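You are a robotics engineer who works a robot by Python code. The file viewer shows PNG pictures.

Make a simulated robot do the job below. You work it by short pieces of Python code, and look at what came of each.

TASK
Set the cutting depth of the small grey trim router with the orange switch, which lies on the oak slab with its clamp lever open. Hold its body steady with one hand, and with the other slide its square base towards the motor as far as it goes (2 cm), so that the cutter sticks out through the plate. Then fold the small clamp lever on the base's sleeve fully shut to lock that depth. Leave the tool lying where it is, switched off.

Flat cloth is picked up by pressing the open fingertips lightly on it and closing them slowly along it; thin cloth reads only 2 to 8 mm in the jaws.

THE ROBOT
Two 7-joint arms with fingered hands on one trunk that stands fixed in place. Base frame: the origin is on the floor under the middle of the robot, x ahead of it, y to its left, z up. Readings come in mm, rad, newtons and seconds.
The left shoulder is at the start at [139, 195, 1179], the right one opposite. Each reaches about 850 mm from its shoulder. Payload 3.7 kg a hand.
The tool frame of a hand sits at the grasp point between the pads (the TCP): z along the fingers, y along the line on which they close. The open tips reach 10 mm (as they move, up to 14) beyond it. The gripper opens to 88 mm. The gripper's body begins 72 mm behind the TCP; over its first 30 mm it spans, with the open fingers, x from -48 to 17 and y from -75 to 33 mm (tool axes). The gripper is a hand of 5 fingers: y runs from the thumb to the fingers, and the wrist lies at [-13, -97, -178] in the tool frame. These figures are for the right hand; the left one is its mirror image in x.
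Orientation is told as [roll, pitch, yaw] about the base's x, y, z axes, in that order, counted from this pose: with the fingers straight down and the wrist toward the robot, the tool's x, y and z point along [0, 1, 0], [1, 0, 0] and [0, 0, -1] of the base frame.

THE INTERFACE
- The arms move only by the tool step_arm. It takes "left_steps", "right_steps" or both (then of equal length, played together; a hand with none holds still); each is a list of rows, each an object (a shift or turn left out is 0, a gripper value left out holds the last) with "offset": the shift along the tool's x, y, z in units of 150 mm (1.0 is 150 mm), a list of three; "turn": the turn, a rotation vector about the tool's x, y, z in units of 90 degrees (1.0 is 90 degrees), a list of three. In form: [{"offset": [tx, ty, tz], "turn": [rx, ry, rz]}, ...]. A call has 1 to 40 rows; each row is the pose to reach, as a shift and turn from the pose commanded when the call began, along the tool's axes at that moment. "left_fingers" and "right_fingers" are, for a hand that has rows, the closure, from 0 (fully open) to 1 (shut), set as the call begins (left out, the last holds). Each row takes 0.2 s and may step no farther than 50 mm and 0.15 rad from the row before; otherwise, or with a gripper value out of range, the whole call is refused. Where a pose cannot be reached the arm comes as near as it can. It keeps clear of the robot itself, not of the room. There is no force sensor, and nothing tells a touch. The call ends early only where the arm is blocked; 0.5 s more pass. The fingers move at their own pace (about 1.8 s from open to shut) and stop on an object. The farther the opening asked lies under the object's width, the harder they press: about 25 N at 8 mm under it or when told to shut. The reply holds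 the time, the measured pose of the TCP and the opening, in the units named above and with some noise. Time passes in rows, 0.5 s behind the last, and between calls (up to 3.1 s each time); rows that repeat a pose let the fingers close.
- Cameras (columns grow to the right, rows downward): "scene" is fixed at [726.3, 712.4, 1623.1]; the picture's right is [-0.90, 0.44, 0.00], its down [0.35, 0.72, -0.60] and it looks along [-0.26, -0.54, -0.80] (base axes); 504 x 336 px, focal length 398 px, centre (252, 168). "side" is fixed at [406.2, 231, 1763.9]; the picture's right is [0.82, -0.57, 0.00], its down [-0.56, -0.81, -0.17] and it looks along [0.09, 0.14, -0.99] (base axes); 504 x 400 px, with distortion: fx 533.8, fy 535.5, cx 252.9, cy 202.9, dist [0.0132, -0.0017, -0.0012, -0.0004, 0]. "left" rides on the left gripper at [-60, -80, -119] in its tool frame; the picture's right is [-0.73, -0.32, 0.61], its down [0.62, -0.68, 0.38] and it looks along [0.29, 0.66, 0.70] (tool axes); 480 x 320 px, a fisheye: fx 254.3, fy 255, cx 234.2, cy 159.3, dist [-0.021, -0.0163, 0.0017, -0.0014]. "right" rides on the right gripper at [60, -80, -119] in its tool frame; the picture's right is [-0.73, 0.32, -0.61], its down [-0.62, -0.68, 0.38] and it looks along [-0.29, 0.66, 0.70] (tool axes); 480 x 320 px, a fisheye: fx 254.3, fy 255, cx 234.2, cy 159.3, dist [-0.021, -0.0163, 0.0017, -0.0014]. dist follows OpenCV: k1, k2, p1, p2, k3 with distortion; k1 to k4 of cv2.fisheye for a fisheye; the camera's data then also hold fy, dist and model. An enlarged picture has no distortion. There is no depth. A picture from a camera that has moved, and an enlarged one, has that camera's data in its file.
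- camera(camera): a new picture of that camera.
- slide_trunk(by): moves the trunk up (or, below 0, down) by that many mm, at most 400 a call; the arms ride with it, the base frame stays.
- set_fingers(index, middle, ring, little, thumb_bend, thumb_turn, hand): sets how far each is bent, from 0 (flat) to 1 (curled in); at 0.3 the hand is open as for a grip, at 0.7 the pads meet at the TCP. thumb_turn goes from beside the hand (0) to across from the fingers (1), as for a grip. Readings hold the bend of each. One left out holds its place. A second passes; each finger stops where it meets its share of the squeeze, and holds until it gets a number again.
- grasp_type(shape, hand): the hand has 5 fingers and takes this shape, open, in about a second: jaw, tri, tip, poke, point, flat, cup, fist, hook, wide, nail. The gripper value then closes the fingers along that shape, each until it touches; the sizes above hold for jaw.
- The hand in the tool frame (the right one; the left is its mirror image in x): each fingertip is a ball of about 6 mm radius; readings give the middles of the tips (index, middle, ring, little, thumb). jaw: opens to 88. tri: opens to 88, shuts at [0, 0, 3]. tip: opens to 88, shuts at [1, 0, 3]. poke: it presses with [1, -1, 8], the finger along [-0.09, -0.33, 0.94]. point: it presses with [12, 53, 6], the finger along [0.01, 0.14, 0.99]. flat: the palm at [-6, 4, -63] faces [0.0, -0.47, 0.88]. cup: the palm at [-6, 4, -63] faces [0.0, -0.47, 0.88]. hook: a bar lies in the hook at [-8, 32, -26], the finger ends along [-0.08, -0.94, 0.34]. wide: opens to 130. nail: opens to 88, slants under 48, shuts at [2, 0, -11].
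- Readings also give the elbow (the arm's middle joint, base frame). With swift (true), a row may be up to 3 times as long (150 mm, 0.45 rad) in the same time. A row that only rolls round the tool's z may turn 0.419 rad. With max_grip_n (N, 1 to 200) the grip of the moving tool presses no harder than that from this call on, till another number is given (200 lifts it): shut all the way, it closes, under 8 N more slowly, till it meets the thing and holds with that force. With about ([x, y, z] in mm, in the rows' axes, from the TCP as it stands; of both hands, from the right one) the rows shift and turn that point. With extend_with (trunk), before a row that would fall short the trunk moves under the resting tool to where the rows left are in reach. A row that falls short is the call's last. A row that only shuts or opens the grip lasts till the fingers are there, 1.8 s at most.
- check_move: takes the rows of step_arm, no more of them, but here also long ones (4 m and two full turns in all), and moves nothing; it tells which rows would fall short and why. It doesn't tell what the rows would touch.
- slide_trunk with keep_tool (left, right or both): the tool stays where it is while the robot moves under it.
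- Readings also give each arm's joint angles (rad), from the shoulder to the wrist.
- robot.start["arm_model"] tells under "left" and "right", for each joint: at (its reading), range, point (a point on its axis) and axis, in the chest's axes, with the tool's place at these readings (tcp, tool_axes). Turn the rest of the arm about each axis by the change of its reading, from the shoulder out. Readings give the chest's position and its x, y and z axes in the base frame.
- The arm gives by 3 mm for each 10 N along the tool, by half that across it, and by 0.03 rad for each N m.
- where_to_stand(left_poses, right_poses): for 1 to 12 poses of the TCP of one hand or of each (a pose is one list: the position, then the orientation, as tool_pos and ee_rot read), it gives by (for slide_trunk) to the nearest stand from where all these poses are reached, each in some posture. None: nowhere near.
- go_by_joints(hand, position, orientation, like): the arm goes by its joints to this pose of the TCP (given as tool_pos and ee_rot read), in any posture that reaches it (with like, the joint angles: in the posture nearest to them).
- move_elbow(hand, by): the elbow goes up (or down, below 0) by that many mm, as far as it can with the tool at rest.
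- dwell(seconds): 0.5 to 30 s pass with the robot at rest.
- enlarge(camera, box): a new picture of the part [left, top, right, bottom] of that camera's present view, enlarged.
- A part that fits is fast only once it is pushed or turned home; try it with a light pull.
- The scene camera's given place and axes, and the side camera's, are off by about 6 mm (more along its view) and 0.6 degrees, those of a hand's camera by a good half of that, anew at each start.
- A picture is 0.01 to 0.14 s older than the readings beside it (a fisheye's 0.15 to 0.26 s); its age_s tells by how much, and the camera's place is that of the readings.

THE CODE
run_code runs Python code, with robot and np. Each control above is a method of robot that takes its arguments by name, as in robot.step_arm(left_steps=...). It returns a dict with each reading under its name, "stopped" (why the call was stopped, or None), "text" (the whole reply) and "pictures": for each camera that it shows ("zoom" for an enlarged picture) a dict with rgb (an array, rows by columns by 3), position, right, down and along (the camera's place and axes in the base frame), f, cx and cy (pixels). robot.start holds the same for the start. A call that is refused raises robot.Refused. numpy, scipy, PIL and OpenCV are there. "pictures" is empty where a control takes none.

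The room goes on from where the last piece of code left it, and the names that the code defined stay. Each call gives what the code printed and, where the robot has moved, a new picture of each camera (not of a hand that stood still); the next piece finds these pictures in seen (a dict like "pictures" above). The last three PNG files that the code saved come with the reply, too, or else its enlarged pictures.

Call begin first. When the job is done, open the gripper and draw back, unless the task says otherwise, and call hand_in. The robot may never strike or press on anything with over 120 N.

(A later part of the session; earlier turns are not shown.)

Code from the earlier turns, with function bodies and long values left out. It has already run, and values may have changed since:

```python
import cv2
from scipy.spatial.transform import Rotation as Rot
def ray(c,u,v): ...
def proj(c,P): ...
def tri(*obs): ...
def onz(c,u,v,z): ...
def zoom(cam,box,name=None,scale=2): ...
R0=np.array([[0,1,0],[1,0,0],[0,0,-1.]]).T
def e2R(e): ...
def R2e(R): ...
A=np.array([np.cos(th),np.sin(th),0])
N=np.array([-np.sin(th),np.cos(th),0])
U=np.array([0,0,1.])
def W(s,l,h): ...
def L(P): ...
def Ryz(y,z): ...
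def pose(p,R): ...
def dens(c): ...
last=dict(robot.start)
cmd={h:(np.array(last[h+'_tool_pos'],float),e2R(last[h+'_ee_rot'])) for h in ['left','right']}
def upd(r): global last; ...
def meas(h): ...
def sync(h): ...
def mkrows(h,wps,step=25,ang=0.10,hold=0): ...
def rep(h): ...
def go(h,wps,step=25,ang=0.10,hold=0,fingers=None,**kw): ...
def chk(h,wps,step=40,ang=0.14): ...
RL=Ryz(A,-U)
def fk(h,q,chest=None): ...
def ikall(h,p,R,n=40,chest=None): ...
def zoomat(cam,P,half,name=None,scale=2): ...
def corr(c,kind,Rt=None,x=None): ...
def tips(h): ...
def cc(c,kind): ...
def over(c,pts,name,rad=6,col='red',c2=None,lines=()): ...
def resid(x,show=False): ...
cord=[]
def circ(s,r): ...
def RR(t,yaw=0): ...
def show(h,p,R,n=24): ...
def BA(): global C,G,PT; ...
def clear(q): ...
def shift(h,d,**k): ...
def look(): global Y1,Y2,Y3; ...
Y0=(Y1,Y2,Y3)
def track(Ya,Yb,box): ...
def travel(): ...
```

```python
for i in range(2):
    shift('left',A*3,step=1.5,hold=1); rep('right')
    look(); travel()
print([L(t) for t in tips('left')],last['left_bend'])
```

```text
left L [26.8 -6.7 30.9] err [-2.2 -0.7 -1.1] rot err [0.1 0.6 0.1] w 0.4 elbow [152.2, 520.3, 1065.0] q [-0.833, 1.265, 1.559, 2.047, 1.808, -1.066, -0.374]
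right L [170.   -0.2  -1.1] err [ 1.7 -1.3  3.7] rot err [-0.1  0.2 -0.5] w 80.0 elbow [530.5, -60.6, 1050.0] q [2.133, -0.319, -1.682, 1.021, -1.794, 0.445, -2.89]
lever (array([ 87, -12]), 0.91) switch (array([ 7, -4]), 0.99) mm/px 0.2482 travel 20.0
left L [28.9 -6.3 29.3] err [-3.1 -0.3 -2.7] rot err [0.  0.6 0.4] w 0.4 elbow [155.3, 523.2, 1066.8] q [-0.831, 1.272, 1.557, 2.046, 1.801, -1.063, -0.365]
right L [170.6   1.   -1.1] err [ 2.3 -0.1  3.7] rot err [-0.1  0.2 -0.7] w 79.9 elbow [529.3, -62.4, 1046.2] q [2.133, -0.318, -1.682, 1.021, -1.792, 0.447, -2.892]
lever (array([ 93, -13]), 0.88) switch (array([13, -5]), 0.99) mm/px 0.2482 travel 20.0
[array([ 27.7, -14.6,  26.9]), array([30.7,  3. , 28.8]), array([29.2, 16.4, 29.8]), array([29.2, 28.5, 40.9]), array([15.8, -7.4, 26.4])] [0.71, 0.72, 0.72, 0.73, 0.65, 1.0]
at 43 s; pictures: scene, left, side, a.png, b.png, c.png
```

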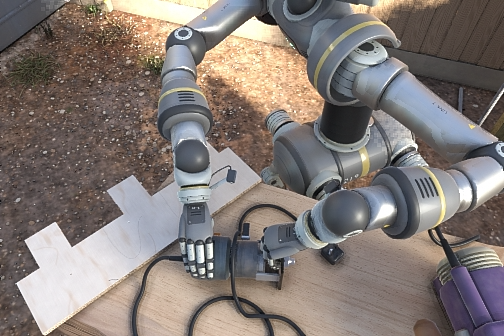

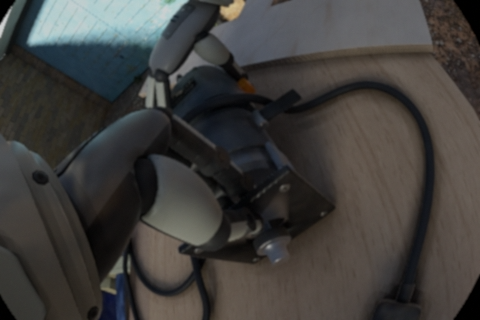

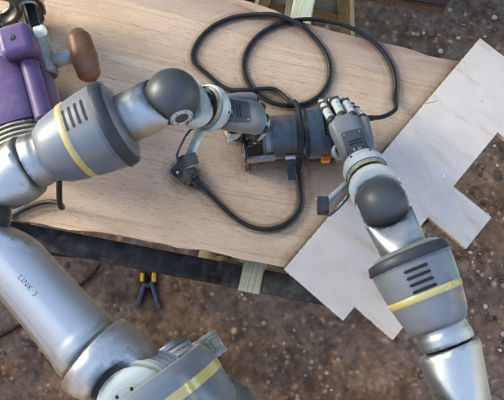

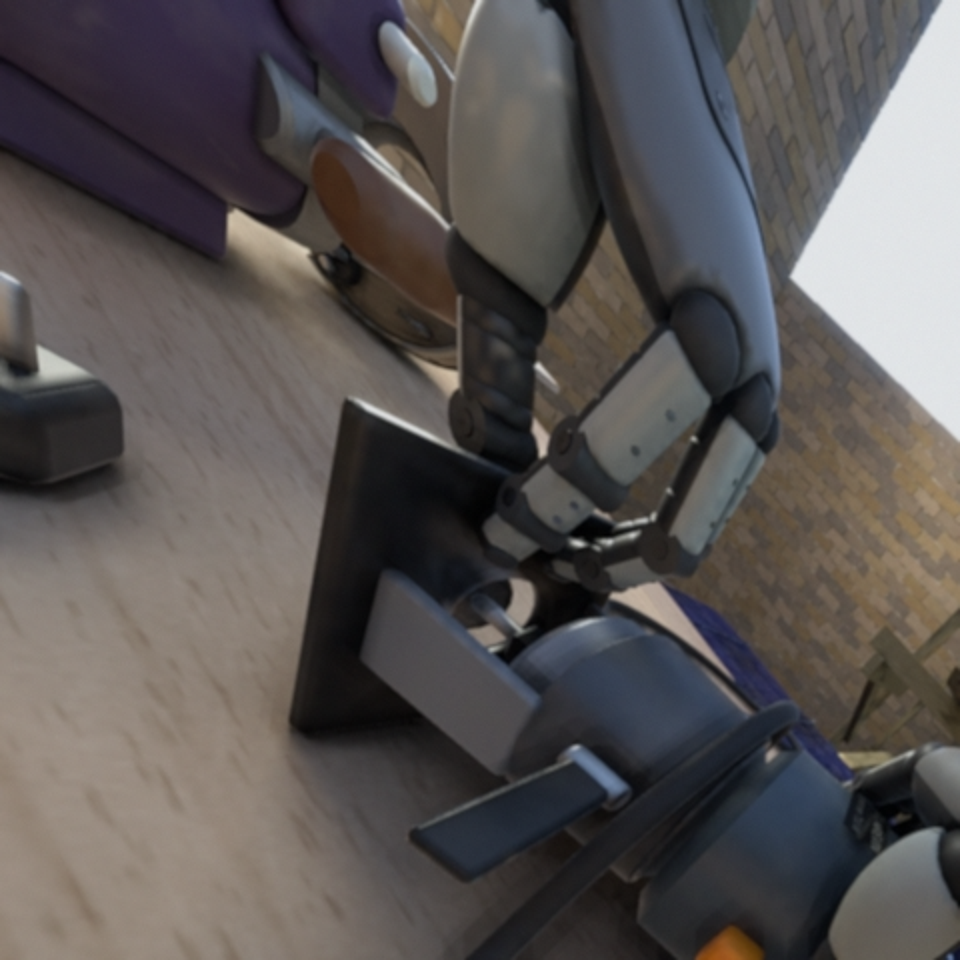

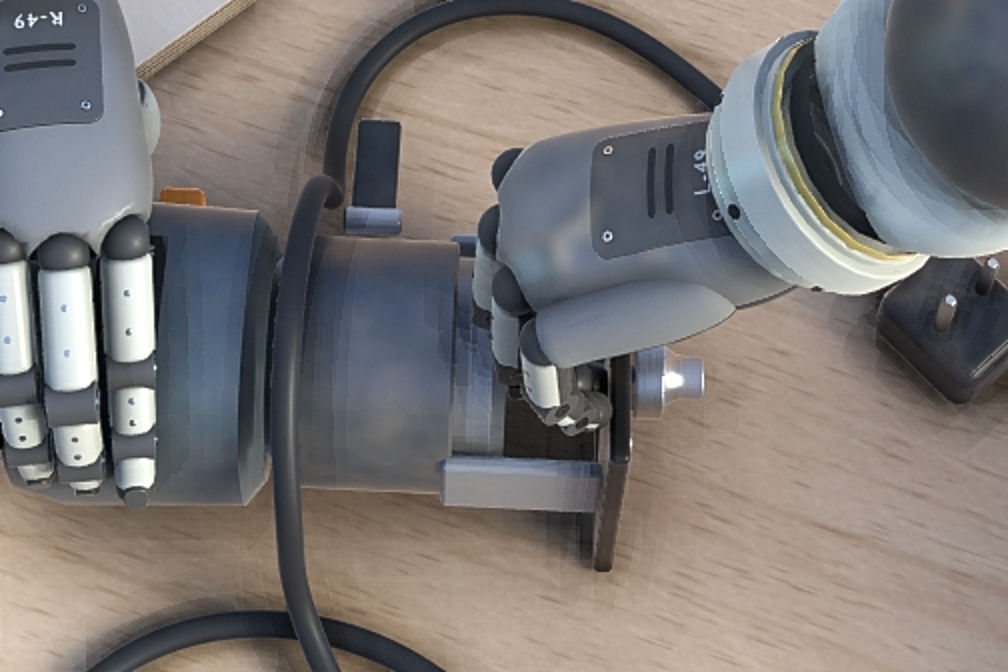

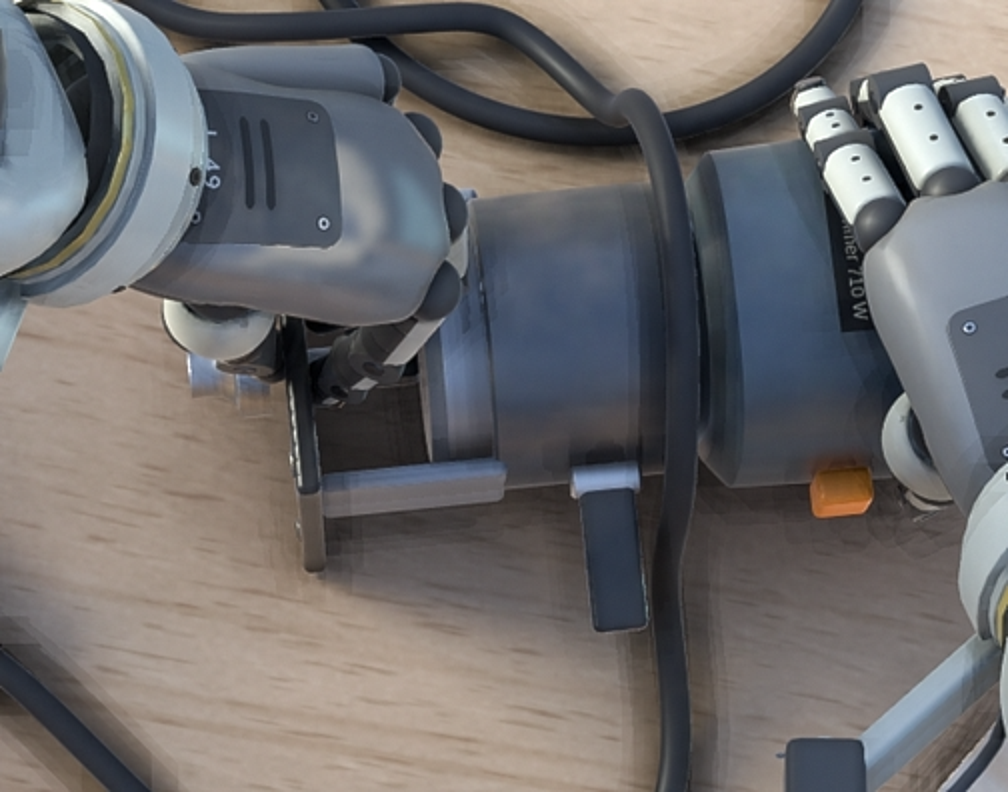

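```python
shift('left',-A*5,step=2)
shift('left',-A*3,step=1,fingers=0.76,hold=2)
print([L(t) for t in tips('left')])
shift('left',U*70,step=10)
print(clear(last['left_joint angles'])); rep('right')
look(); travel()
```

```text
left L [26.5 -6.9 30.7] err [-0.5 -0.9 -1.3] rot err [-0.1  0.4 -0.2] w 0.4 elbow [150.4, 519.9, 1065.3] q [-0.827, 1.264, 1.557, 2.047, 1.81, -1.066, -0.38]
left L [25.5 -7.6 31.9] err [ 1.5 -1.6 -0.1] rot err [-0.1  0.1  0.2] w 22.1 elbow [145.2, 520.0, 1060.8] q [-0.826, 1.248, 1.555, 2.058, 1.808, -1.061, -0.379]
[array([ 41.9, -12.6,  29.5]), array([42.5,  1.6, 28.7]), array([42.4, 16.1, 32.1]), array([44.3, 27.7, 42.7]), array([ 7.9, -7.8, 28.9])]
left L [25.8 -6.5 99.7] err [ 1.8 -0.5 -2.3] rot err [-0.1  0.2  0.2] w 21.5 elbow [164.2, 523.6, 1065.8] q [-0.728, 1.302, 1.698, 2.014, 1.859, -1.278, -0.307]
(array([142., 117., 122., 211., 126., 179., 222.]), array([ 164.,  524., 1064.]), array([ 261.,  536., 1098.]), array([ 456.,  499., 1164.]))
right L [170.8   1.   -1.1] err [ 2.5 -0.1  3.7] rot err [-0.1  0.2 -0.5] w 80.5 elbow [531.1, -61.4, 1048.9] q [2.135, -0.319, -1.682, 1.023, -1.792, 0.447, -2.89]
lever (array([ 93, -13]), 0.85) switch (array([13, -5]), 0.98) mm/px 0.2482 travel 20.0
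at 49 s; pictures: scene, left, side, a.png, b.png, c.png
```

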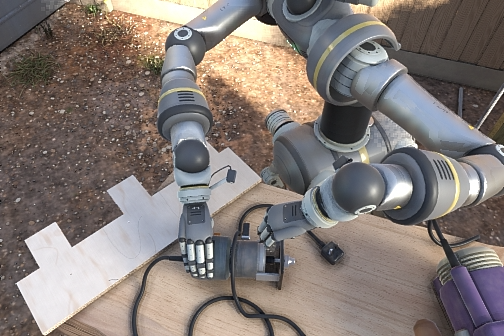

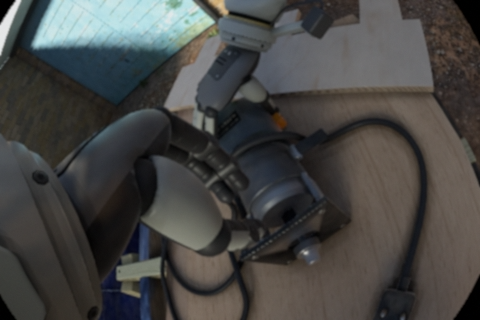

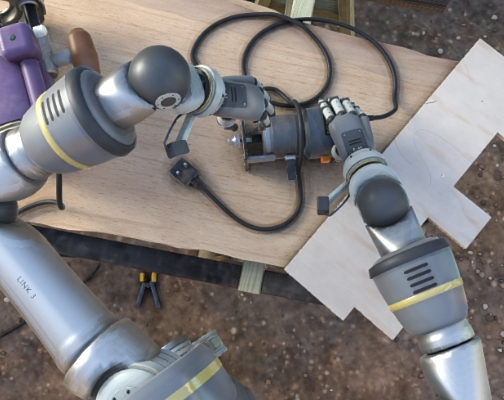

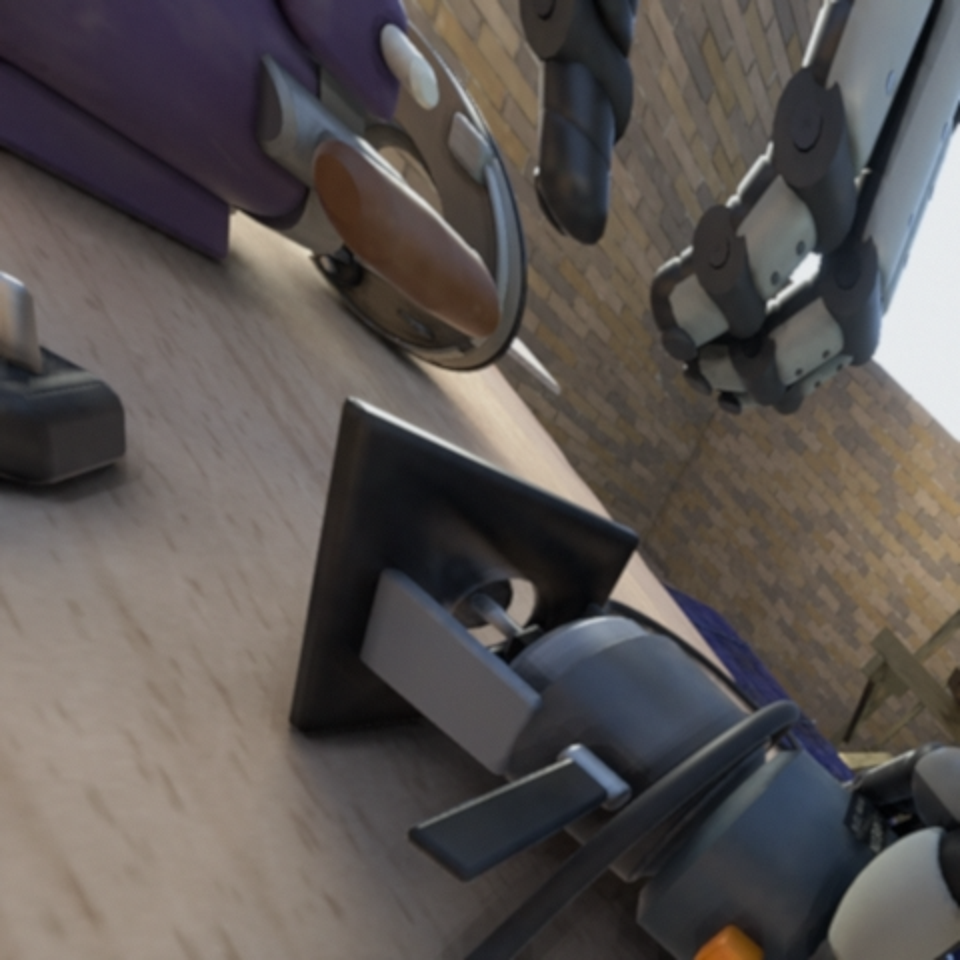

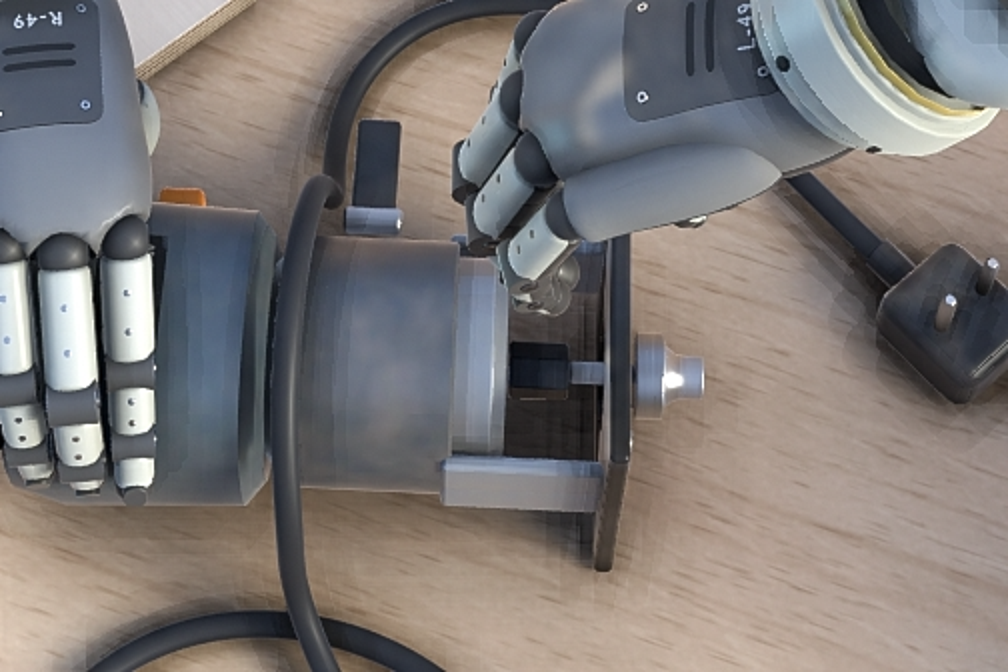

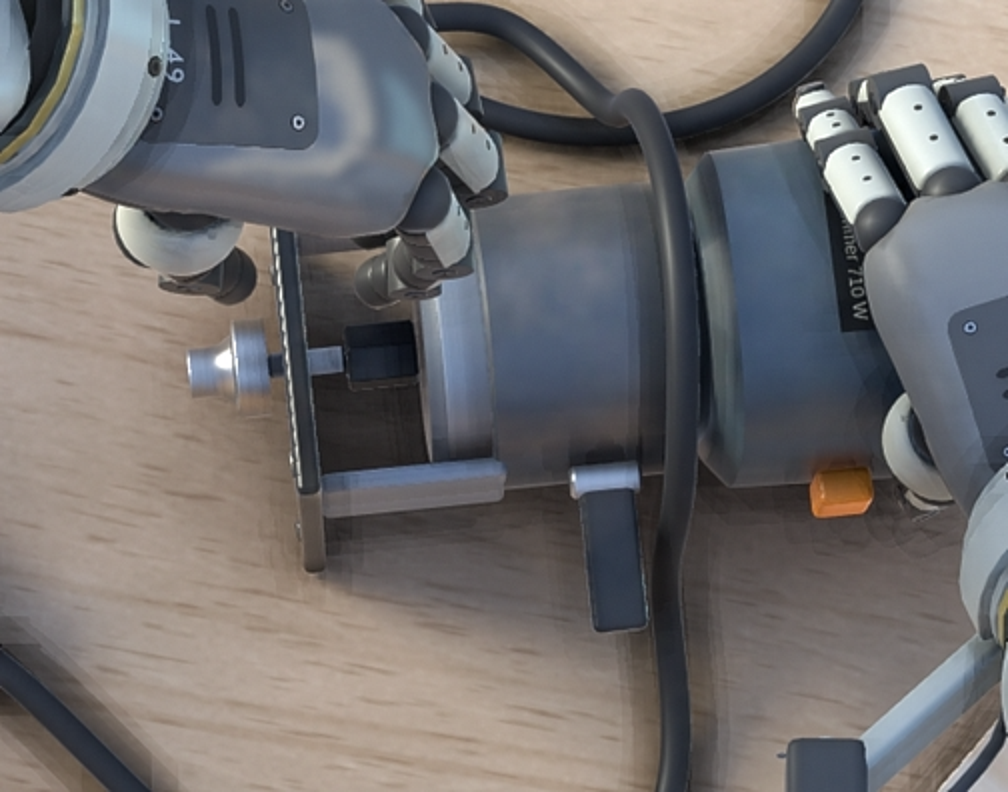

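```python
go('left',[(W(20,-20,150),RL)],step=15)
r=robot.grasp_type(shape='point',hand='left'); upd(r); print(last['left_bend'],last['left_fingertips'])
r=robot.dwell(seconds=1); upd(r); print(last['left_bend'],last['left_fingertips'])
Q1=zoom('right',[0,0,300,160],'a.png')
Q2=zoomat('scene',meas('left')[0]+U*30,50,'b.png')
Q3=zoomat('side',meas('left')[0]+U*30,70,'c.png')
Qpose=meas('left')
```

```text
left L [ 21.9 -21.6 149.4] err [ 1.9 -1.6 -0.6] rot err [0.  0.2 0. ] w 21.5 elbow [176.2, 528.0, 1068.4] q [-0.653, 1.34, 1.796, 2.012, 1.89, -1.424, -0.223]
[0.27, 0.98, 0.98, 0.97, 0.97, 0.58] [[-12.5, 53.5, -0.3], [8.0, -4.4, -45.9], [20.8, -9.3, -50.5], [31.1, -7.7, -52.2], [-16.0, 27.4, -23.5]]
[0.3, 1.0, 1.0, 1.0, 0.98, 0.87] [[-11.7, 52.5, 0.4], [8.3, -5.3, -48.0], [20.6, -8.3, -53.2], [30.4, -7.9, -55.9], [-15.7, 26.1, -21.5]]
at 53 s; pictures: scene, left, side, a.png, b.png, c.png
```

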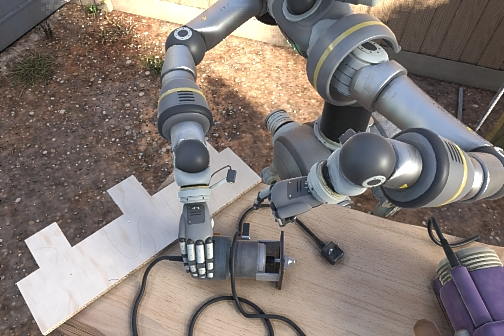

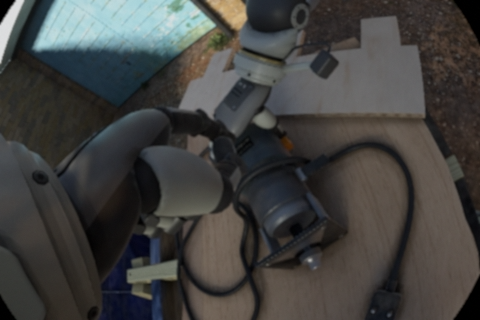

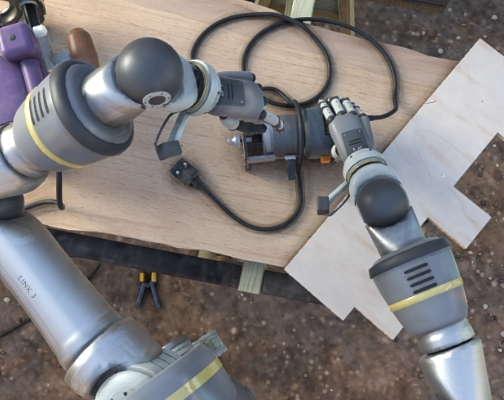

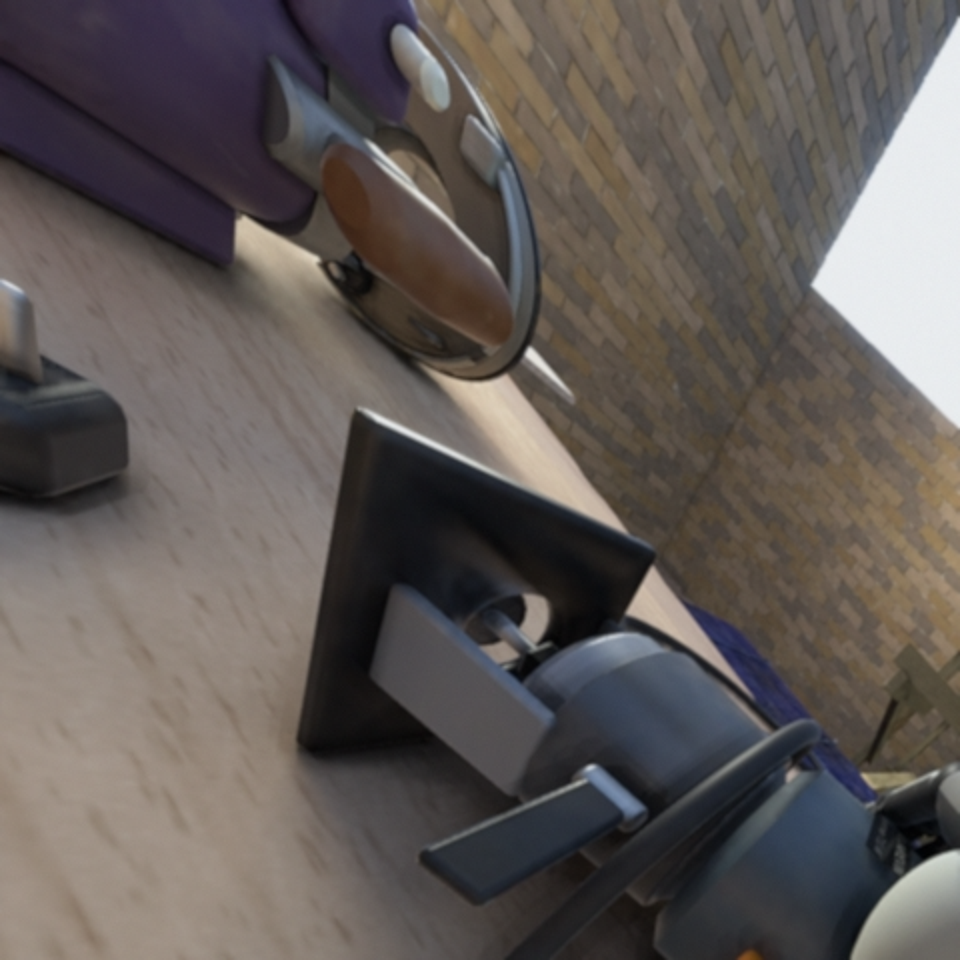

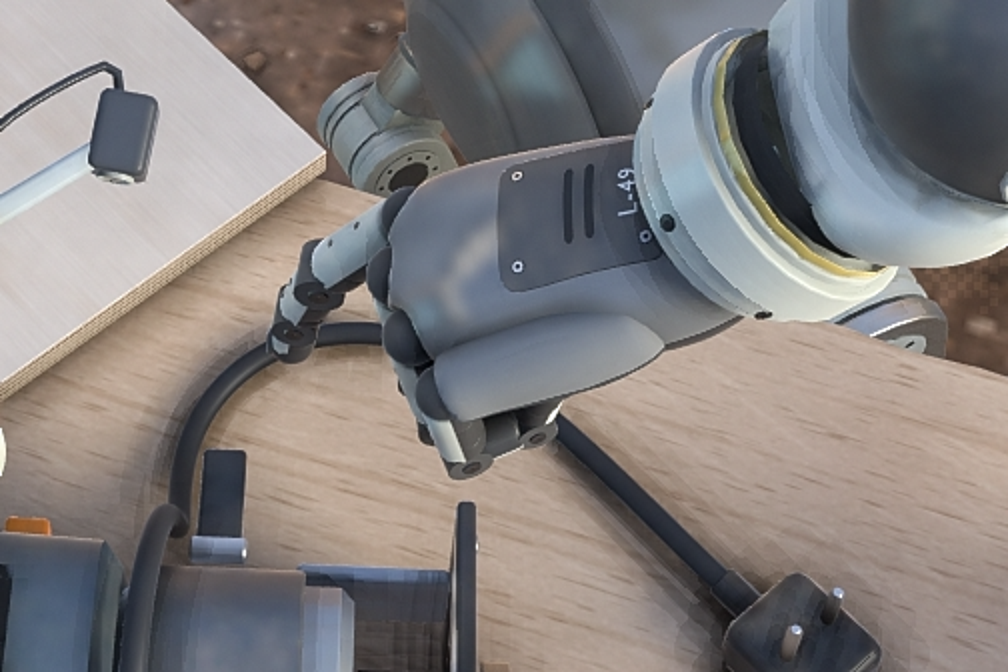

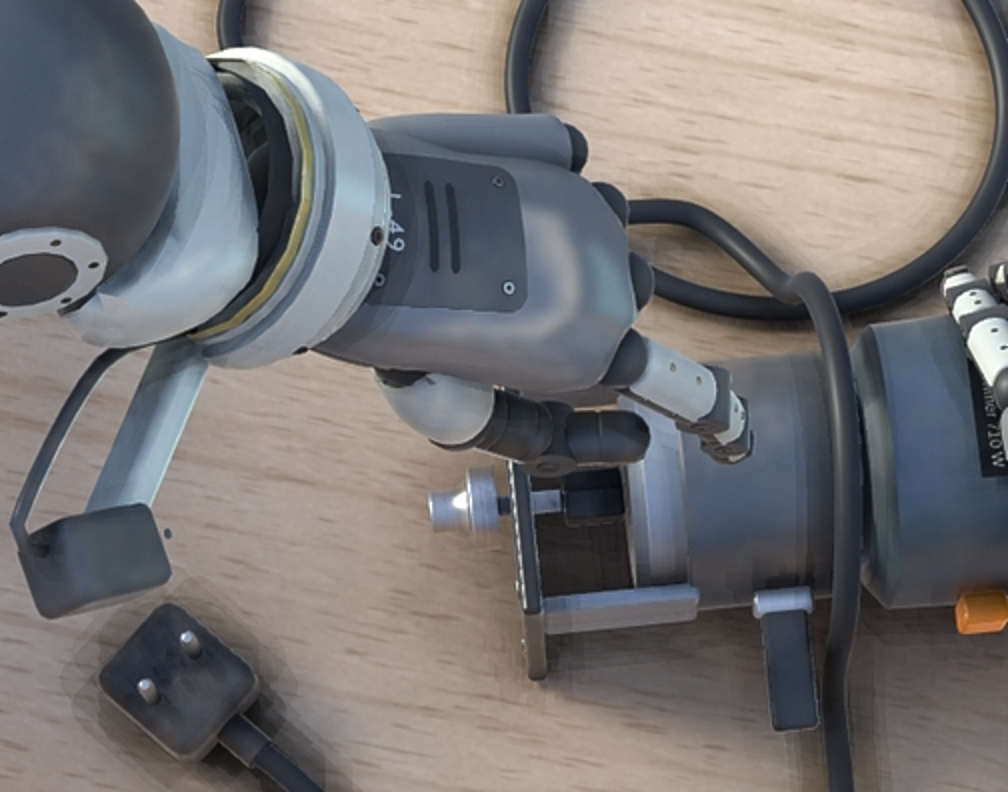

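```python
def tl(P): return (Qpose[1].T@(P-Qpose[0])).round(0)
q2,q3=cc(Q2,'scene'),cc(Q3,'side')
for n,a,b in [('iMCP',(402,212),(625,358)),('iPIP',(317,275),(718,405)),('lMCP',(440,392),(566,146)),('mMCP',(385,275),(632,278)),('screw',(517,176),(509,288))]:
    P,e=tri((q2,*a),(q3,*b)); print(n,tl(P),e)
HS=[((-5,24,-63),8),((-6.5,35,-49),7),((-8,46,-35),8),((-9,49,-25),7),((-10,51,-15),7),((-11.7,52.5,0.4),6),
((9,25,-63),8),((23,20,-66),8),((36,12,-69),8),((9,18,-44),7),((22,12,-48),7),((9,10,-24),9),((22,4,-29),9),((34,0,-36),9),((9,-8,-32),8),((21,-13,-38),8),((32,-14,-43),8),
((-9,-25,-68),14),((-12,-18,-48),11),((-14,5,-30),9),((-15.7,26,-21.5),7),
((4,0,-78),20),((27,-5,-80),20),((12,-30,-100),28),((13,-55,-125),40),((13,-97,-178),45),((-63,-87,-126),24),((-35,-75,-135),12)]
HP=np.array([h[0] for h in HS],float); HR=np.array([h[1] for h in HS],float)
over(q2,[Qpose[0]+Qpose[1]@p for p in HP],'a.png',rad=7); over(q3,[Qpose[0]+Qpose[1]@p for p in HP],'b.png',rad=7)
pr,Rr=meas('right')
RS=[(L(pr+Rr@(p*np.array([-1,1,1]))),r) for p,r in zip(HP[[0,1,2,6,17,18,21,22,23,24,25,26,27]],HR[[0,1,2,6,17,18,21,22,23,24,25,26,27]])]
RS+=[(L(tips('right')[4]),9)]
print(RS)
cd=np.array([L(c) for c in cord[1:15]]); cd=np.r_[[[112,-150,-42],[112,-100,-42],[112,-82,-37]],cd]
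cdd=np.c_[[np.interp(np.linspace(0,len(cd)-1,90),range(len(cd)),cd[:,i]) for i in range(3)]].T
def sdbox(P,lo,hi):
    q=np.maximum(np.array(lo)-P,P-np.array(hi)); return np.linalg.norm(np.maximum(q,0),axis=1)+np.minimum(q.max(1),0)
def sdcyl(P,s0,s1,r):
    q=np.c_[np.maximum(s0-P[:,0],P[:,0]-s1),np.hypot(P[:,1],P[:,2]+1)-r]; return np.linalg.norm(np.maximum(q,0),axis=1)+np.minimum(q.max(1),0)
RC=np.array([x[0] for x in RS]); RRad=np.array([x[1] for x in RS])
def clr(P):
    d={'router':np.min([sdcyl(P,58,125,36.5),sdcyl(P,125,205,43),sdbox(P,(20,-45,-46),(26,45,43)),sdbox(P,(23,-40,-13),(75,40,11)),sdcyl(P,-5,58,12),sdbox(P,(148,-51,-9),(164,-40,7))],axis=0)-HR,
       'cord':np.linalg.norm(P[:,None]-cdd[None],axis=2).min(1)-4-HR,
       'right':(np.linalg.norm(P[:,None]-RC[None],axis=2)-RRad).min(1)-HR,'table':P[:,2]+46-8-HR}
    return d
BL=np.array([A,N,U]).T
TIP=HP[5]
def ball(phi,r=27,s=94,off=8.5):
    f=np.radians(phi); return np.array([s,-40.5-r*np.cos(f)-off*np.sin(f),10-r*np.sin(f)+off*np.cos(f)])
def Rloc(psi,pitch,roll):
    return Rot.from_euler('x',roll,degrees=True).as_matrix()@Rot.from_euler('z',psi,degrees=True).as_matrix()@Rot.from_euler('y',pitch,degrees=True).as_matrix()@R0
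res=[]
for psi in range(-120,91,15):
  for pitch in range(-45,61,15):
    for roll in range(-15,61,15):
        Rl=Rloc(psi,pitch,roll); m={}
        for phi in [10,35,60,90]:
            P=ball(phi)+(HP-TIP)@Rl.T; d=clr(P)
            d['router'][5]=99; d['router'][4]+=6; d['cord'][3:6]+=4
            for k in d: m[k]=min(m.get(k,99),d[k].min())
        res.append((min(m['router'],m['cord']+2,m['right']-8,m['table']),psi,pitch,roll,{k:round(v) for k,v in m.items()},(Rl.T@np.array([0,1,0])).round(2),(ball(90)+Rl@(HP[25]-TIP)).round()))
res.sort(key=lambda x:-x[0])
for x in res[:30]: print(x)
```

```text
iMCP [ -8.  27. -63.] [0.8, 0.8]
iPIP [-10.  48. -30.] [0.5, 0.5]
lMCP [ 43.  18. -67.] [0.1, 0.1]
mMCP [ 11.  30. -64.] [0.8, 0.8]
screw [  0.   1. -93.] [0.8, 0.8]
[(array([166.1,  -0.9,  66.3]), np.float64(8.0)), (array([162.1,  14. ,  57.4]), np.float64(7.0)), (array([158.1,  29. ,  48.5]), np.float64(8.0)), (array([179.8,   2.3,  66.6]), np.float64(8.0)), (array([170. , -48.3,  52.7]), np.float64(14.0)), (array([164.7, -35. ,  36.8]), np.float64(11.0)), (array([179.6, -26.9,  71.3]), np.float64(20.0)), (array([203.2, -28.5,  71.2]), np.float64(20.0)), (array([193.4, -61.1,  80.5]), np.float64(28.0)), (array([199.8, -93. ,  94.4]), np.float64(40.0)), (array([ 209.5, -150.9,  128. ]), np.float64(45.0)), (array([ 129.7, -135.2,   83.6]), np.float64(24.0)), (array([ 156.1, -122.9,   96.4]), np.float64(12.0)), (array([178.8, -45.3, -21.5]), 9)]
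(np.float64(13.850061117423454), 45, 0, 30, {'router': 17, 'cord': 12, 'right': 36, 'table': 15}, array([0.61, 0.61, 0.5 ]), array([ -29., -215.,   93.]))
(np.float64(13.850061117423454), 60, -15, 15, {'router': 18, 'cord': 12, 'right': 40, 'table': 15}, array([0.48, 0.74, 0.47]), array([ -23., -231.,   73.]))
(np.float64(13.850061117423454), 60, 0, 15, {'router': 14, 'cord': 12, 'right': 32, 'table': 15}, array([0.48, 0.84, 0.26]), array([  -2., -208.,  125.]))
(np.float64(13.850061117423454), 60, 0, 30, {'router': 20, 'cord': 12, 'right': 32, 'table': 15}, array([0.43, 0.75, 0.5 ]), array([  -2., -240.,   79.]))
(np.float64(13.850061117423454), 75, -30, -15, {'router': 15, 'cord': 12, 'right': 29, 'table': 15}, array([0.25, 0.94, 0.24]), array([  14., -226.,  113.]))
(np.float64(13.850061117423454), 75, -15, 0, {'router': 15, 'cord': 12, 'right': 26, 'table': 15}, array([0.26, 0.93, 0.25]), array([  21., -227.,  117.]))
(np.float64(13.850061117423454), 75, 0, 30, {'router': 20, 'cord': 12, 'right': 26, 'table': 15}, array([0.22, 0.84, 0.5 ]), array([  31., -258.,   68.]))
(np.float64(13.330876899780456), 60, 15, 45, {'router': 20, 'cord': 11, 'right': 23, 'table': 15}, array([0.35, 0.77, 0.52]), array([  23., -250.,   81.]))
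(np.float64(13.319596064530273), 75, 15, 45, {'router': 20, 'cord': 12, 'right': 21, 'table': 15}, array([0.18, 0.84, 0.51]), array([  45., -261.,   70.]))
(np.float64(13.031767006599857), 60, -15, 0, {'router': 13, 'cord': 12, 'right': 41, 'table': 15}, array([0.5 , 0.84, 0.22]), array([ -23., -202.,  117.]))
(np.float64(12.806542038845947), 60, 15, 30, {'router': 15, 'cord': 12, 'right': 21, 'table': 15}, array([0.43, 0.85, 0.29]), array([  23., -217.,  129.]))
(np.float64(12.785186224186386), 75, -15, 15, {'router': 20, 'cord': 12, 'right': 30, 'table': 13}, array([0.25, 0.83, 0.49]), array([  21., -255.,   66.]))
(np.float64(12.76929045846039), 75, 0, 15, {'router': 15, 'cord': 12, 'right': 21, 'table': 15}, array([0.25, 0.93, 0.26]), array([  31., -228.,  120.]))
(np.float64(12.728951631255345), 45, 15, 30, {'router': 15, 'cord': 11, 'right': 26, 'table': 15}, array([0.61, 0.72, 0.32]), array([   7., -200.,  140.]))
(np.float64(12.539247729408789), 45, 15, 45, {'router': 20, 'cord': 11, 'right': 24, 'table': 15}, array([0.5 , 0.67, 0.55]), array([   7., -235.,   95.]))
(np.float64(11.970775929682766), -30, 0, 60, {'router': 12, 'cord': 12, 'right': 25, 'table': 15}, array([ 0.43, -0.25,  0.87]), array([ -23., -155.,  155.]))
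(np.float64(11.790921102877494), 30, 15, 45, {'router': 18, 'cord': 10, 'right': 24, 'table': 15}, array([0.61, 0.52, 0.59]), array([  -3., -218.,  113.]))
(np.float64(11.146245783355358), 15, 15, 45, {'router': 13, 'cord': 9, 'right': 24, 'table': 15}, array([0.68, 0.36, 0.64]), array([  -7., -199.,  131.]))
(np.float64(10.922077629044871), 60, -30, -15, {'router': 11, 'cord': 12, 'right': 47, 'table': 15}, array([0.48, 0.85, 0.19]), array([ -37., -199.,  106.]))
(np.float64(10.895017197157781), 0, 0, 60, {'router': 11, 'cord': 12, 'right': 38, 'table': 15}, array([0.5 , 0.  , 0.87]), array([ -56., -191.,   94.]))
(np.float64(10.809223082615816), 60, -30, 0, {'router': 16, 'cord': 12, 'right': 46, 'table': 11}, array([0.5 , 0.75, 0.43]), array([ -37., -226.,   63.]))
(np.float64(10.809223082615816), 75, -30, 0, {'router': 20, 'cord': 12, 'right': 33, 'table': 11}, array([0.26, 0.84, 0.48]), array([  14., -254.,   63.]))
(np.float64(10.59624684974019), 0, 15, 45, {'router': 13, 'cord': 9, 'right': 23, 'table': 15}, array([0.71, 0.18, 0.68]), array([  -4., -181.,  150.]))
(np.float64(10.533078755646333), 0, 15, 60, {'router': 20, 'cord': 9, 'right': 20, 'table': 15}, array([0.5 , 0.22, 0.84]), array([  -4., -219.,  110.]))
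(np.float64(10.458394783489364), 45, -15, 15, {'router': 10, 'cord': 12, 'right': 48, 'table': 15}, array([0.68, 0.59, 0.43]), array([ -58., -197.,   82.]))
(np.float64(10.316023797814658), 15, 15, 60, {'router': 24, 'cord': 9, 'right': 25, 'table': 10}, array([0.48, 0.35, 0.8 ]), array([  -7., -233.,   87.]))
(np.float64(10.203835320196585), -15, 15, 45, {'router': 12, 'cord': 8, 'right': 21, 'table': 15}, array([0.68, 0.01, 0.73]), array([   6., -163.,  167.]))
(np.float64(9.370853990724704), 90, -45, -15, {'router': 21, 'cord': 12, 'right': 17, 'table': 11}, array([0.  , 0.87, 0.5 ]), array([  69., -268.,   63.]))
(np.float64(9.370853990724697), 90, -30, 0, {'router': 21, 'cord': 12, 'right': 17, 'table': 11}, array([0.  , 0.87, 0.5 ]), array([  69., -268.,   63.]))
(np.float64(9.370853990724697), 90, 0, 30, {'router': 21, 'cord': 12, 'right': 17, 'table': 11}, array([0.  , 0.87, 0.5 ]), array([  69., -268.,   63.]))
at 53 s; pictures: a.png, b.png
```

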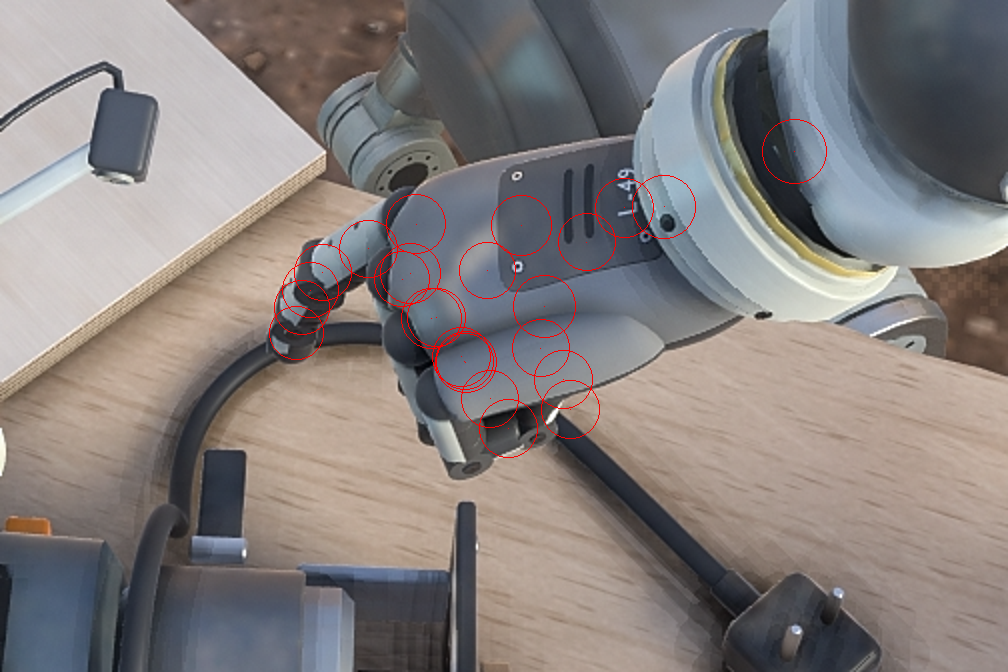

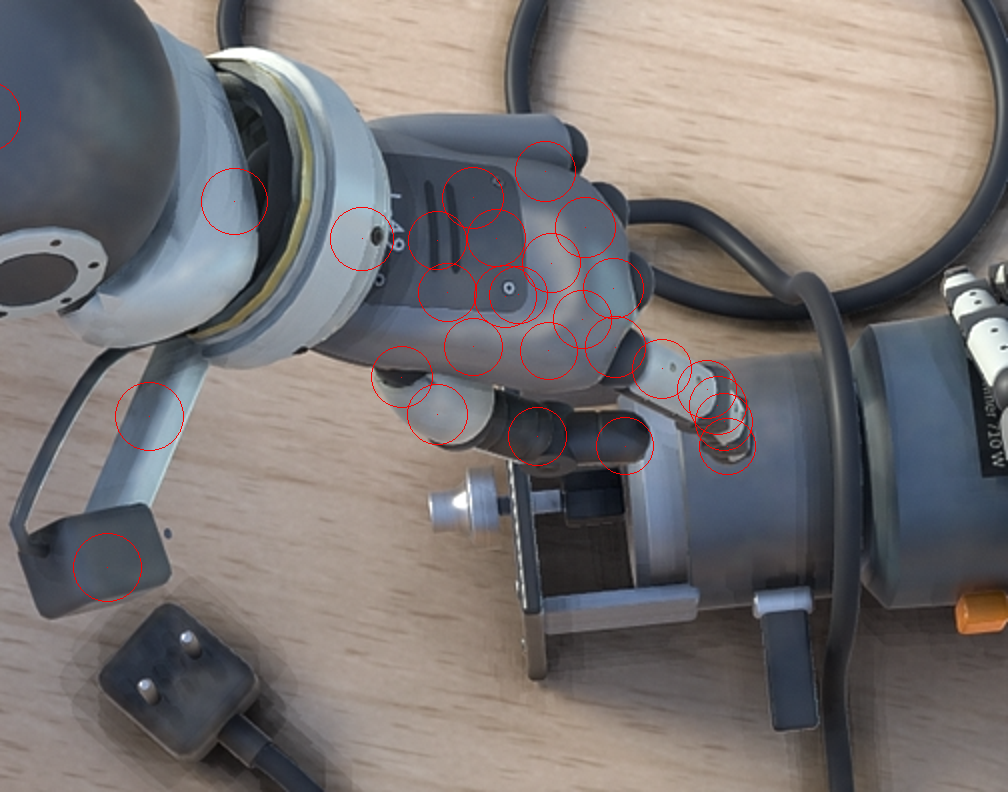

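```python
HP[0]=(-7,26,-62);HP[1]=(-9,37,-46);HP[2]=(-10,47,-30);HP[3]=(-10.5,50,-21);HP[4]=(-11,51.5,-12)
HP[6]=(11,29,-63);HP[7]=(27,25,-65);HP[8]=(42,17,-66);HP[9]=(10,23,-44);HP[10]=(26,19,-47);HP[11]=(10,16,-22);HP[12]=(25,13,-27);HP[13]=(39,9,-34)
HP[14]=(9,-5,-28);HP[15]=(22,-7,-33);HP[16]=(34,-8,-38)
SH=L(fk('left',last['left_joint angles'])[2][1]); print(SH)
def evalR(Rl,phis=(10,35,60,90),**k):
    m={}
    for phi in phis:
        P=ball(phi,**k)+(HP-TIP)@Rl.T; d=clr(P)
        d['router'][5]=99; d['router'][4]+=5; d['cord'][3:6]+=3
        for kk in d: m[kk]=min(m.get(kk,99),d[kk].min())
    return m
res=[]
for psi in range(-150,91,10):
  for pitch in range(-40,61,10):
    for roll in range(-10,71,10):
        Rl=Rloc(psi,pitch,roll)
        w=[ball(p)+Rl@(HP[25]-TIP) for p in (10,60,90)]; ds=min(np.linalg.norm(x-SH) for x in w)
        if ds<280: continue
        m=evalR(Rl)
        res.append((round(min(m['router'],m['cord']+2,m['right']-8,m['table']),1),psi,pitch,roll,{k:round(v) for k,v in m.items()},(Rl.T@np.array([0,1,0])).round(2),w[2].round(),round(ds)))
res.sort(key=lambda x:-x[0])
for x in res[:40]: print(x)
```

```text
[-129.  -373.5  188.1]
(np.float64(5.0), -50, -10, 60, {'router': 5, 'cord': 11, 'right': 21, 'table': 15}, array([ 0.32, -0.53,  0.79]), array([  -2., -102.,  190.]), 284)
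(np.float64(4.7), -60, -10, 60, {'router': 5, 'cord': 3, 'right': 15, 'table': 15}, array([ 0.25, -0.58,  0.78]), array([ 26., -95., 202.]), 305)
(np.float64(4.2), -50, 0, 50, {'router': 4, 'cord': 8, 'right': 20, 'table': 15}, array([ 0.41, -0.49,  0.77]), array([  17., -102.,  198.]), 294)
(np.float64(3.9), -60, -20, 70, {'router': 4, 'cord': 5, 'right': 15, 'table': 15}, array([ 0.17, -0.6 ,  0.78]), array([ 15., -95., 198.]), 299)
(np.float64(3.4), -20, 20, 30, {'router': 3, 'cord': 6, 'right': 22, 'table': 15}, array([ 0.81, -0.11,  0.57]), array([  28., -115.,  198.]), 289)
(np.float64(3.3), -40, 10, 40, {'router': 3, 'cord': 8, 'right': 21, 'table': 15}, array([ 0.59, -0.37,  0.72]), array([  21., -107.,  198.]), 292)
(np.float64(3.2), 40, 30, 20, {'router': 6, 'cord': 1, 'right': 23, 'table': 15}, array([ 0.72,  0.69, -0.01]), array([  47., -134.,  196.]), 285)
(np.float64(3.0), -50, 10, 40, {'router': 3, 'cord': 3, 'right': 18, 'table': 15}, array([ 0.49, -0.47,  0.73]), array([ 38., -98., 205.]), 309)
(np.float64(2.9), 40, 30, 10, {'router': 3, 'cord': 1, 'right': 33, 'table': 15}, array([ 0.75,  0.64, -0.17]), array([ 47., -96., 208.]), 317)
(np.float64(2.6), 0, 30, 30, {'router': 9, 'cord': 2, 'right': 11, 'table': 15}, array([0.87, 0.25, 0.43]), array([  54., -142.,  194.]), 282)
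(np.float64(2.3), -30, 20, 30, {'router': 2, 'cord': 7, 'right': 21, 'table': 15}, array([ 0.75, -0.24,  0.62]), array([  38., -105.,  203.]), 303)
(np.float64(2.1), 30, 30, 20, {'router': 7, 'cord': 0, 'right': 23, 'table': 15}, array([0.81, 0.58, 0.06]), array([  47., -126.,  199.]), 291)
(np.float64(2.0), 50, 30, 10, {'router': 2, 'cord': 3, 'right': 26, 'table': 15}, array([ 0.63,  0.74, -0.23]), array([  49., -104.,  206.]), 311)
(np.float64(1.8), -60, 0, 50, {'router': 4, 'cord': 0, 'right': 15, 'table': 15}, array([ 0.32, -0.56,  0.77]), array([ 41., -95., 206.]), 314)
(np.float64(1.7), -40, 20, 30, {'router': 2, 'cord': 2, 'right': 19, 'table': 15}, array([ 0.66, -0.35,  0.66]), array([ 49., -98., 207.]), 316)
(np.float64(1.7), 60, 40, 20, {'router': 2, 'cord': 2, 'right': 13, 'table': 15}, array([ 0.47,  0.84, -0.26]), array([  73., -117.,  206.]), 315)
(np.float64(1.6), 0, 30, 20, {'router': 2, 'cord': 0, 'right': 23, 'table': 15}, array([0.94, 0.17, 0.3 ]), array([  54., -104.,  207.]), 313)
(np.float64(1.5), 20, 30, 20, {'router': 6, 'cord': -1, 'right': 24, 'table': 15}, array([0.88, 0.45, 0.14]), array([  48., -119.,  202.]), 298)
(np.float64(1.5), 50, 40, 20, {'router': 3, 'cord': -1, 'right': 16, 'table': 15}, array([ 0.6 ,  0.77, -0.2 ]), array([  75., -114.,  207.]), 319)
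(np.float64(1.5), 50, 40, 30, {'router': 6, 'cord': 0, 'right': 10, 'table': 15}, array([ 0.56,  0.83, -0.04]), array([  75., -152.,  193.]), 290)
(np.float64(1.3), 10, 30, 20, {'router': 4, 'cord': -1, 'right': 23, 'table': 15}, array([0.93, 0.31, 0.21]), array([  50., -111.,  204.]), 305)
(np.float64(1.3), 60, 30, 10, {'router': 1, 'cord': 5, 'right': 21, 'table': 15}, array([ 0.49,  0.83, -0.28]), array([  52., -111.,  205.]), 307)
(np.float64(1.2), -10, 30, 20, {'router': 1, 'cord': 0, 'right': 21, 'table': 15}, array([0.93, 0.03, 0.38]), array([ 59., -98., 209.]), 322)
(np.float64(1.2), 30, 30, 10, {'router': 1, 'cord': 0, 'right': 36, 'table': 15}, array([ 0.85,  0.51, -0.1 ]), array([ 47., -88., 209.]), 323)
(np.float64(1.2), 50, 20, 0, {'router': 1, 'cord': 6, 'right': 38, 'table': 15}, array([ 0.64,  0.72, -0.26]), array([ 24., -94., 202.]), 305)
(np.float64(1.0), -70, -20, 70, {'router': 4, 'cord': -1, 'right': 9, 'table': 15}, array([ 0.12, -0.62,  0.77]), array([ 48., -91., 209.]), 321)
(np.float64(1.0), -10, 30, 30, {'router': 9, 'cord': 2, 'right': 9, 'table': 15}, array([0.85, 0.12, 0.51]), array([  59., -137.,  197.]), 290)
(np.float64(0.9), 60, 20, 0, {'router': 1, 'cord': 7, 'right': 28, 'table': 15}, array([ 0.5 ,  0.81, -0.3 ]), array([  33., -105.,  202.]), 300)
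(np.float64(0.9), 70, 30, 10, {'router': 1, 'cord': 6, 'right': 17, 'table': 15}, array([ 0.34,  0.89, -0.31]), array([  57., -118.,  204.]), 304)
(np.float64(0.7), -20, 30, 20, {'router': 1, 'cord': 1, 'right': 20, 'table': 15}, array([ 0.88, -0.11,  0.46]), array([ 65., -93., 211.]), 330)
(np.float64(0.7), 70, 20, 0, {'router': 1, 'cord': 8, 'right': 21, 'table': 15}, array([ 0.34,  0.88, -0.32]), array([  44., -115.,  202.]), 298)
(np.float64(0.7), 70, 40, 20, {'router': 1, 'cord': 5, 'right': 9, 'table': 15}, array([ 0.32,  0.9 , -0.31]), array([  71., -121.,  205.]), 311)
(np.float64(0.7), 80, 20, 0, {'router': 1, 'cord': 9, 'right': 12, 'table': 15}, array([ 0.17,  0.93, -0.34]), array([  56., -123.,  202.]), 299)
(np.float64(0.7), 80, 30, 10, {'router': 1, 'cord': 8, 'right': 9, 'table': 15}, array([ 0.17,  0.93, -0.33]), array([  63., -124.,  203.]), 303)
(np.float64(0.6), 80, 10, -10, {'router': 1, 'cord': 10, 'right': 14, 'table': 15}, array([ 0.17,  0.92, -0.34]), array([  49., -123.,  201.]), 295)
(np.float64(0.5), 70, 10, -10, {'router': 0, 'cord': 10, 'right': 25, 'table': 15}, array([ 0.34,  0.88, -0.33]), array([  31., -113.,  199.]), 292)
(np.float64(0.2), 10, 20, 20, {'router': 0, 'cord': 5, 'right': 30, 'table': 15}, array([0.93, 0.27, 0.27]), array([  11., -114.,  192.]), 280)
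(np.float64(0.2), 60, 40, 30, {'router': 5, 'cord': 2, 'right': 8, 'table': 15}, array([ 0.43,  0.9 , -0.1 ]), array([  73., -155.,  191.]), 286)
(np.float64(0.1), -40, 20, 40, {'router': 9, 'cord': 7, 'right': 8, 'table': 15}, array([ 0.59, -0.24,  0.77]), array([  49., -136.,  196.]), 284)
(np.float64(-0.1), -30, 30, 20, {'router': 0, 'cord': 1, 'right': 18, 'table': 15}, array([ 0.81, -0.24,  0.53]), array([ 71., -88., 213.]), 337)
at 53 s; pictures: none, as the robot has not moved
```

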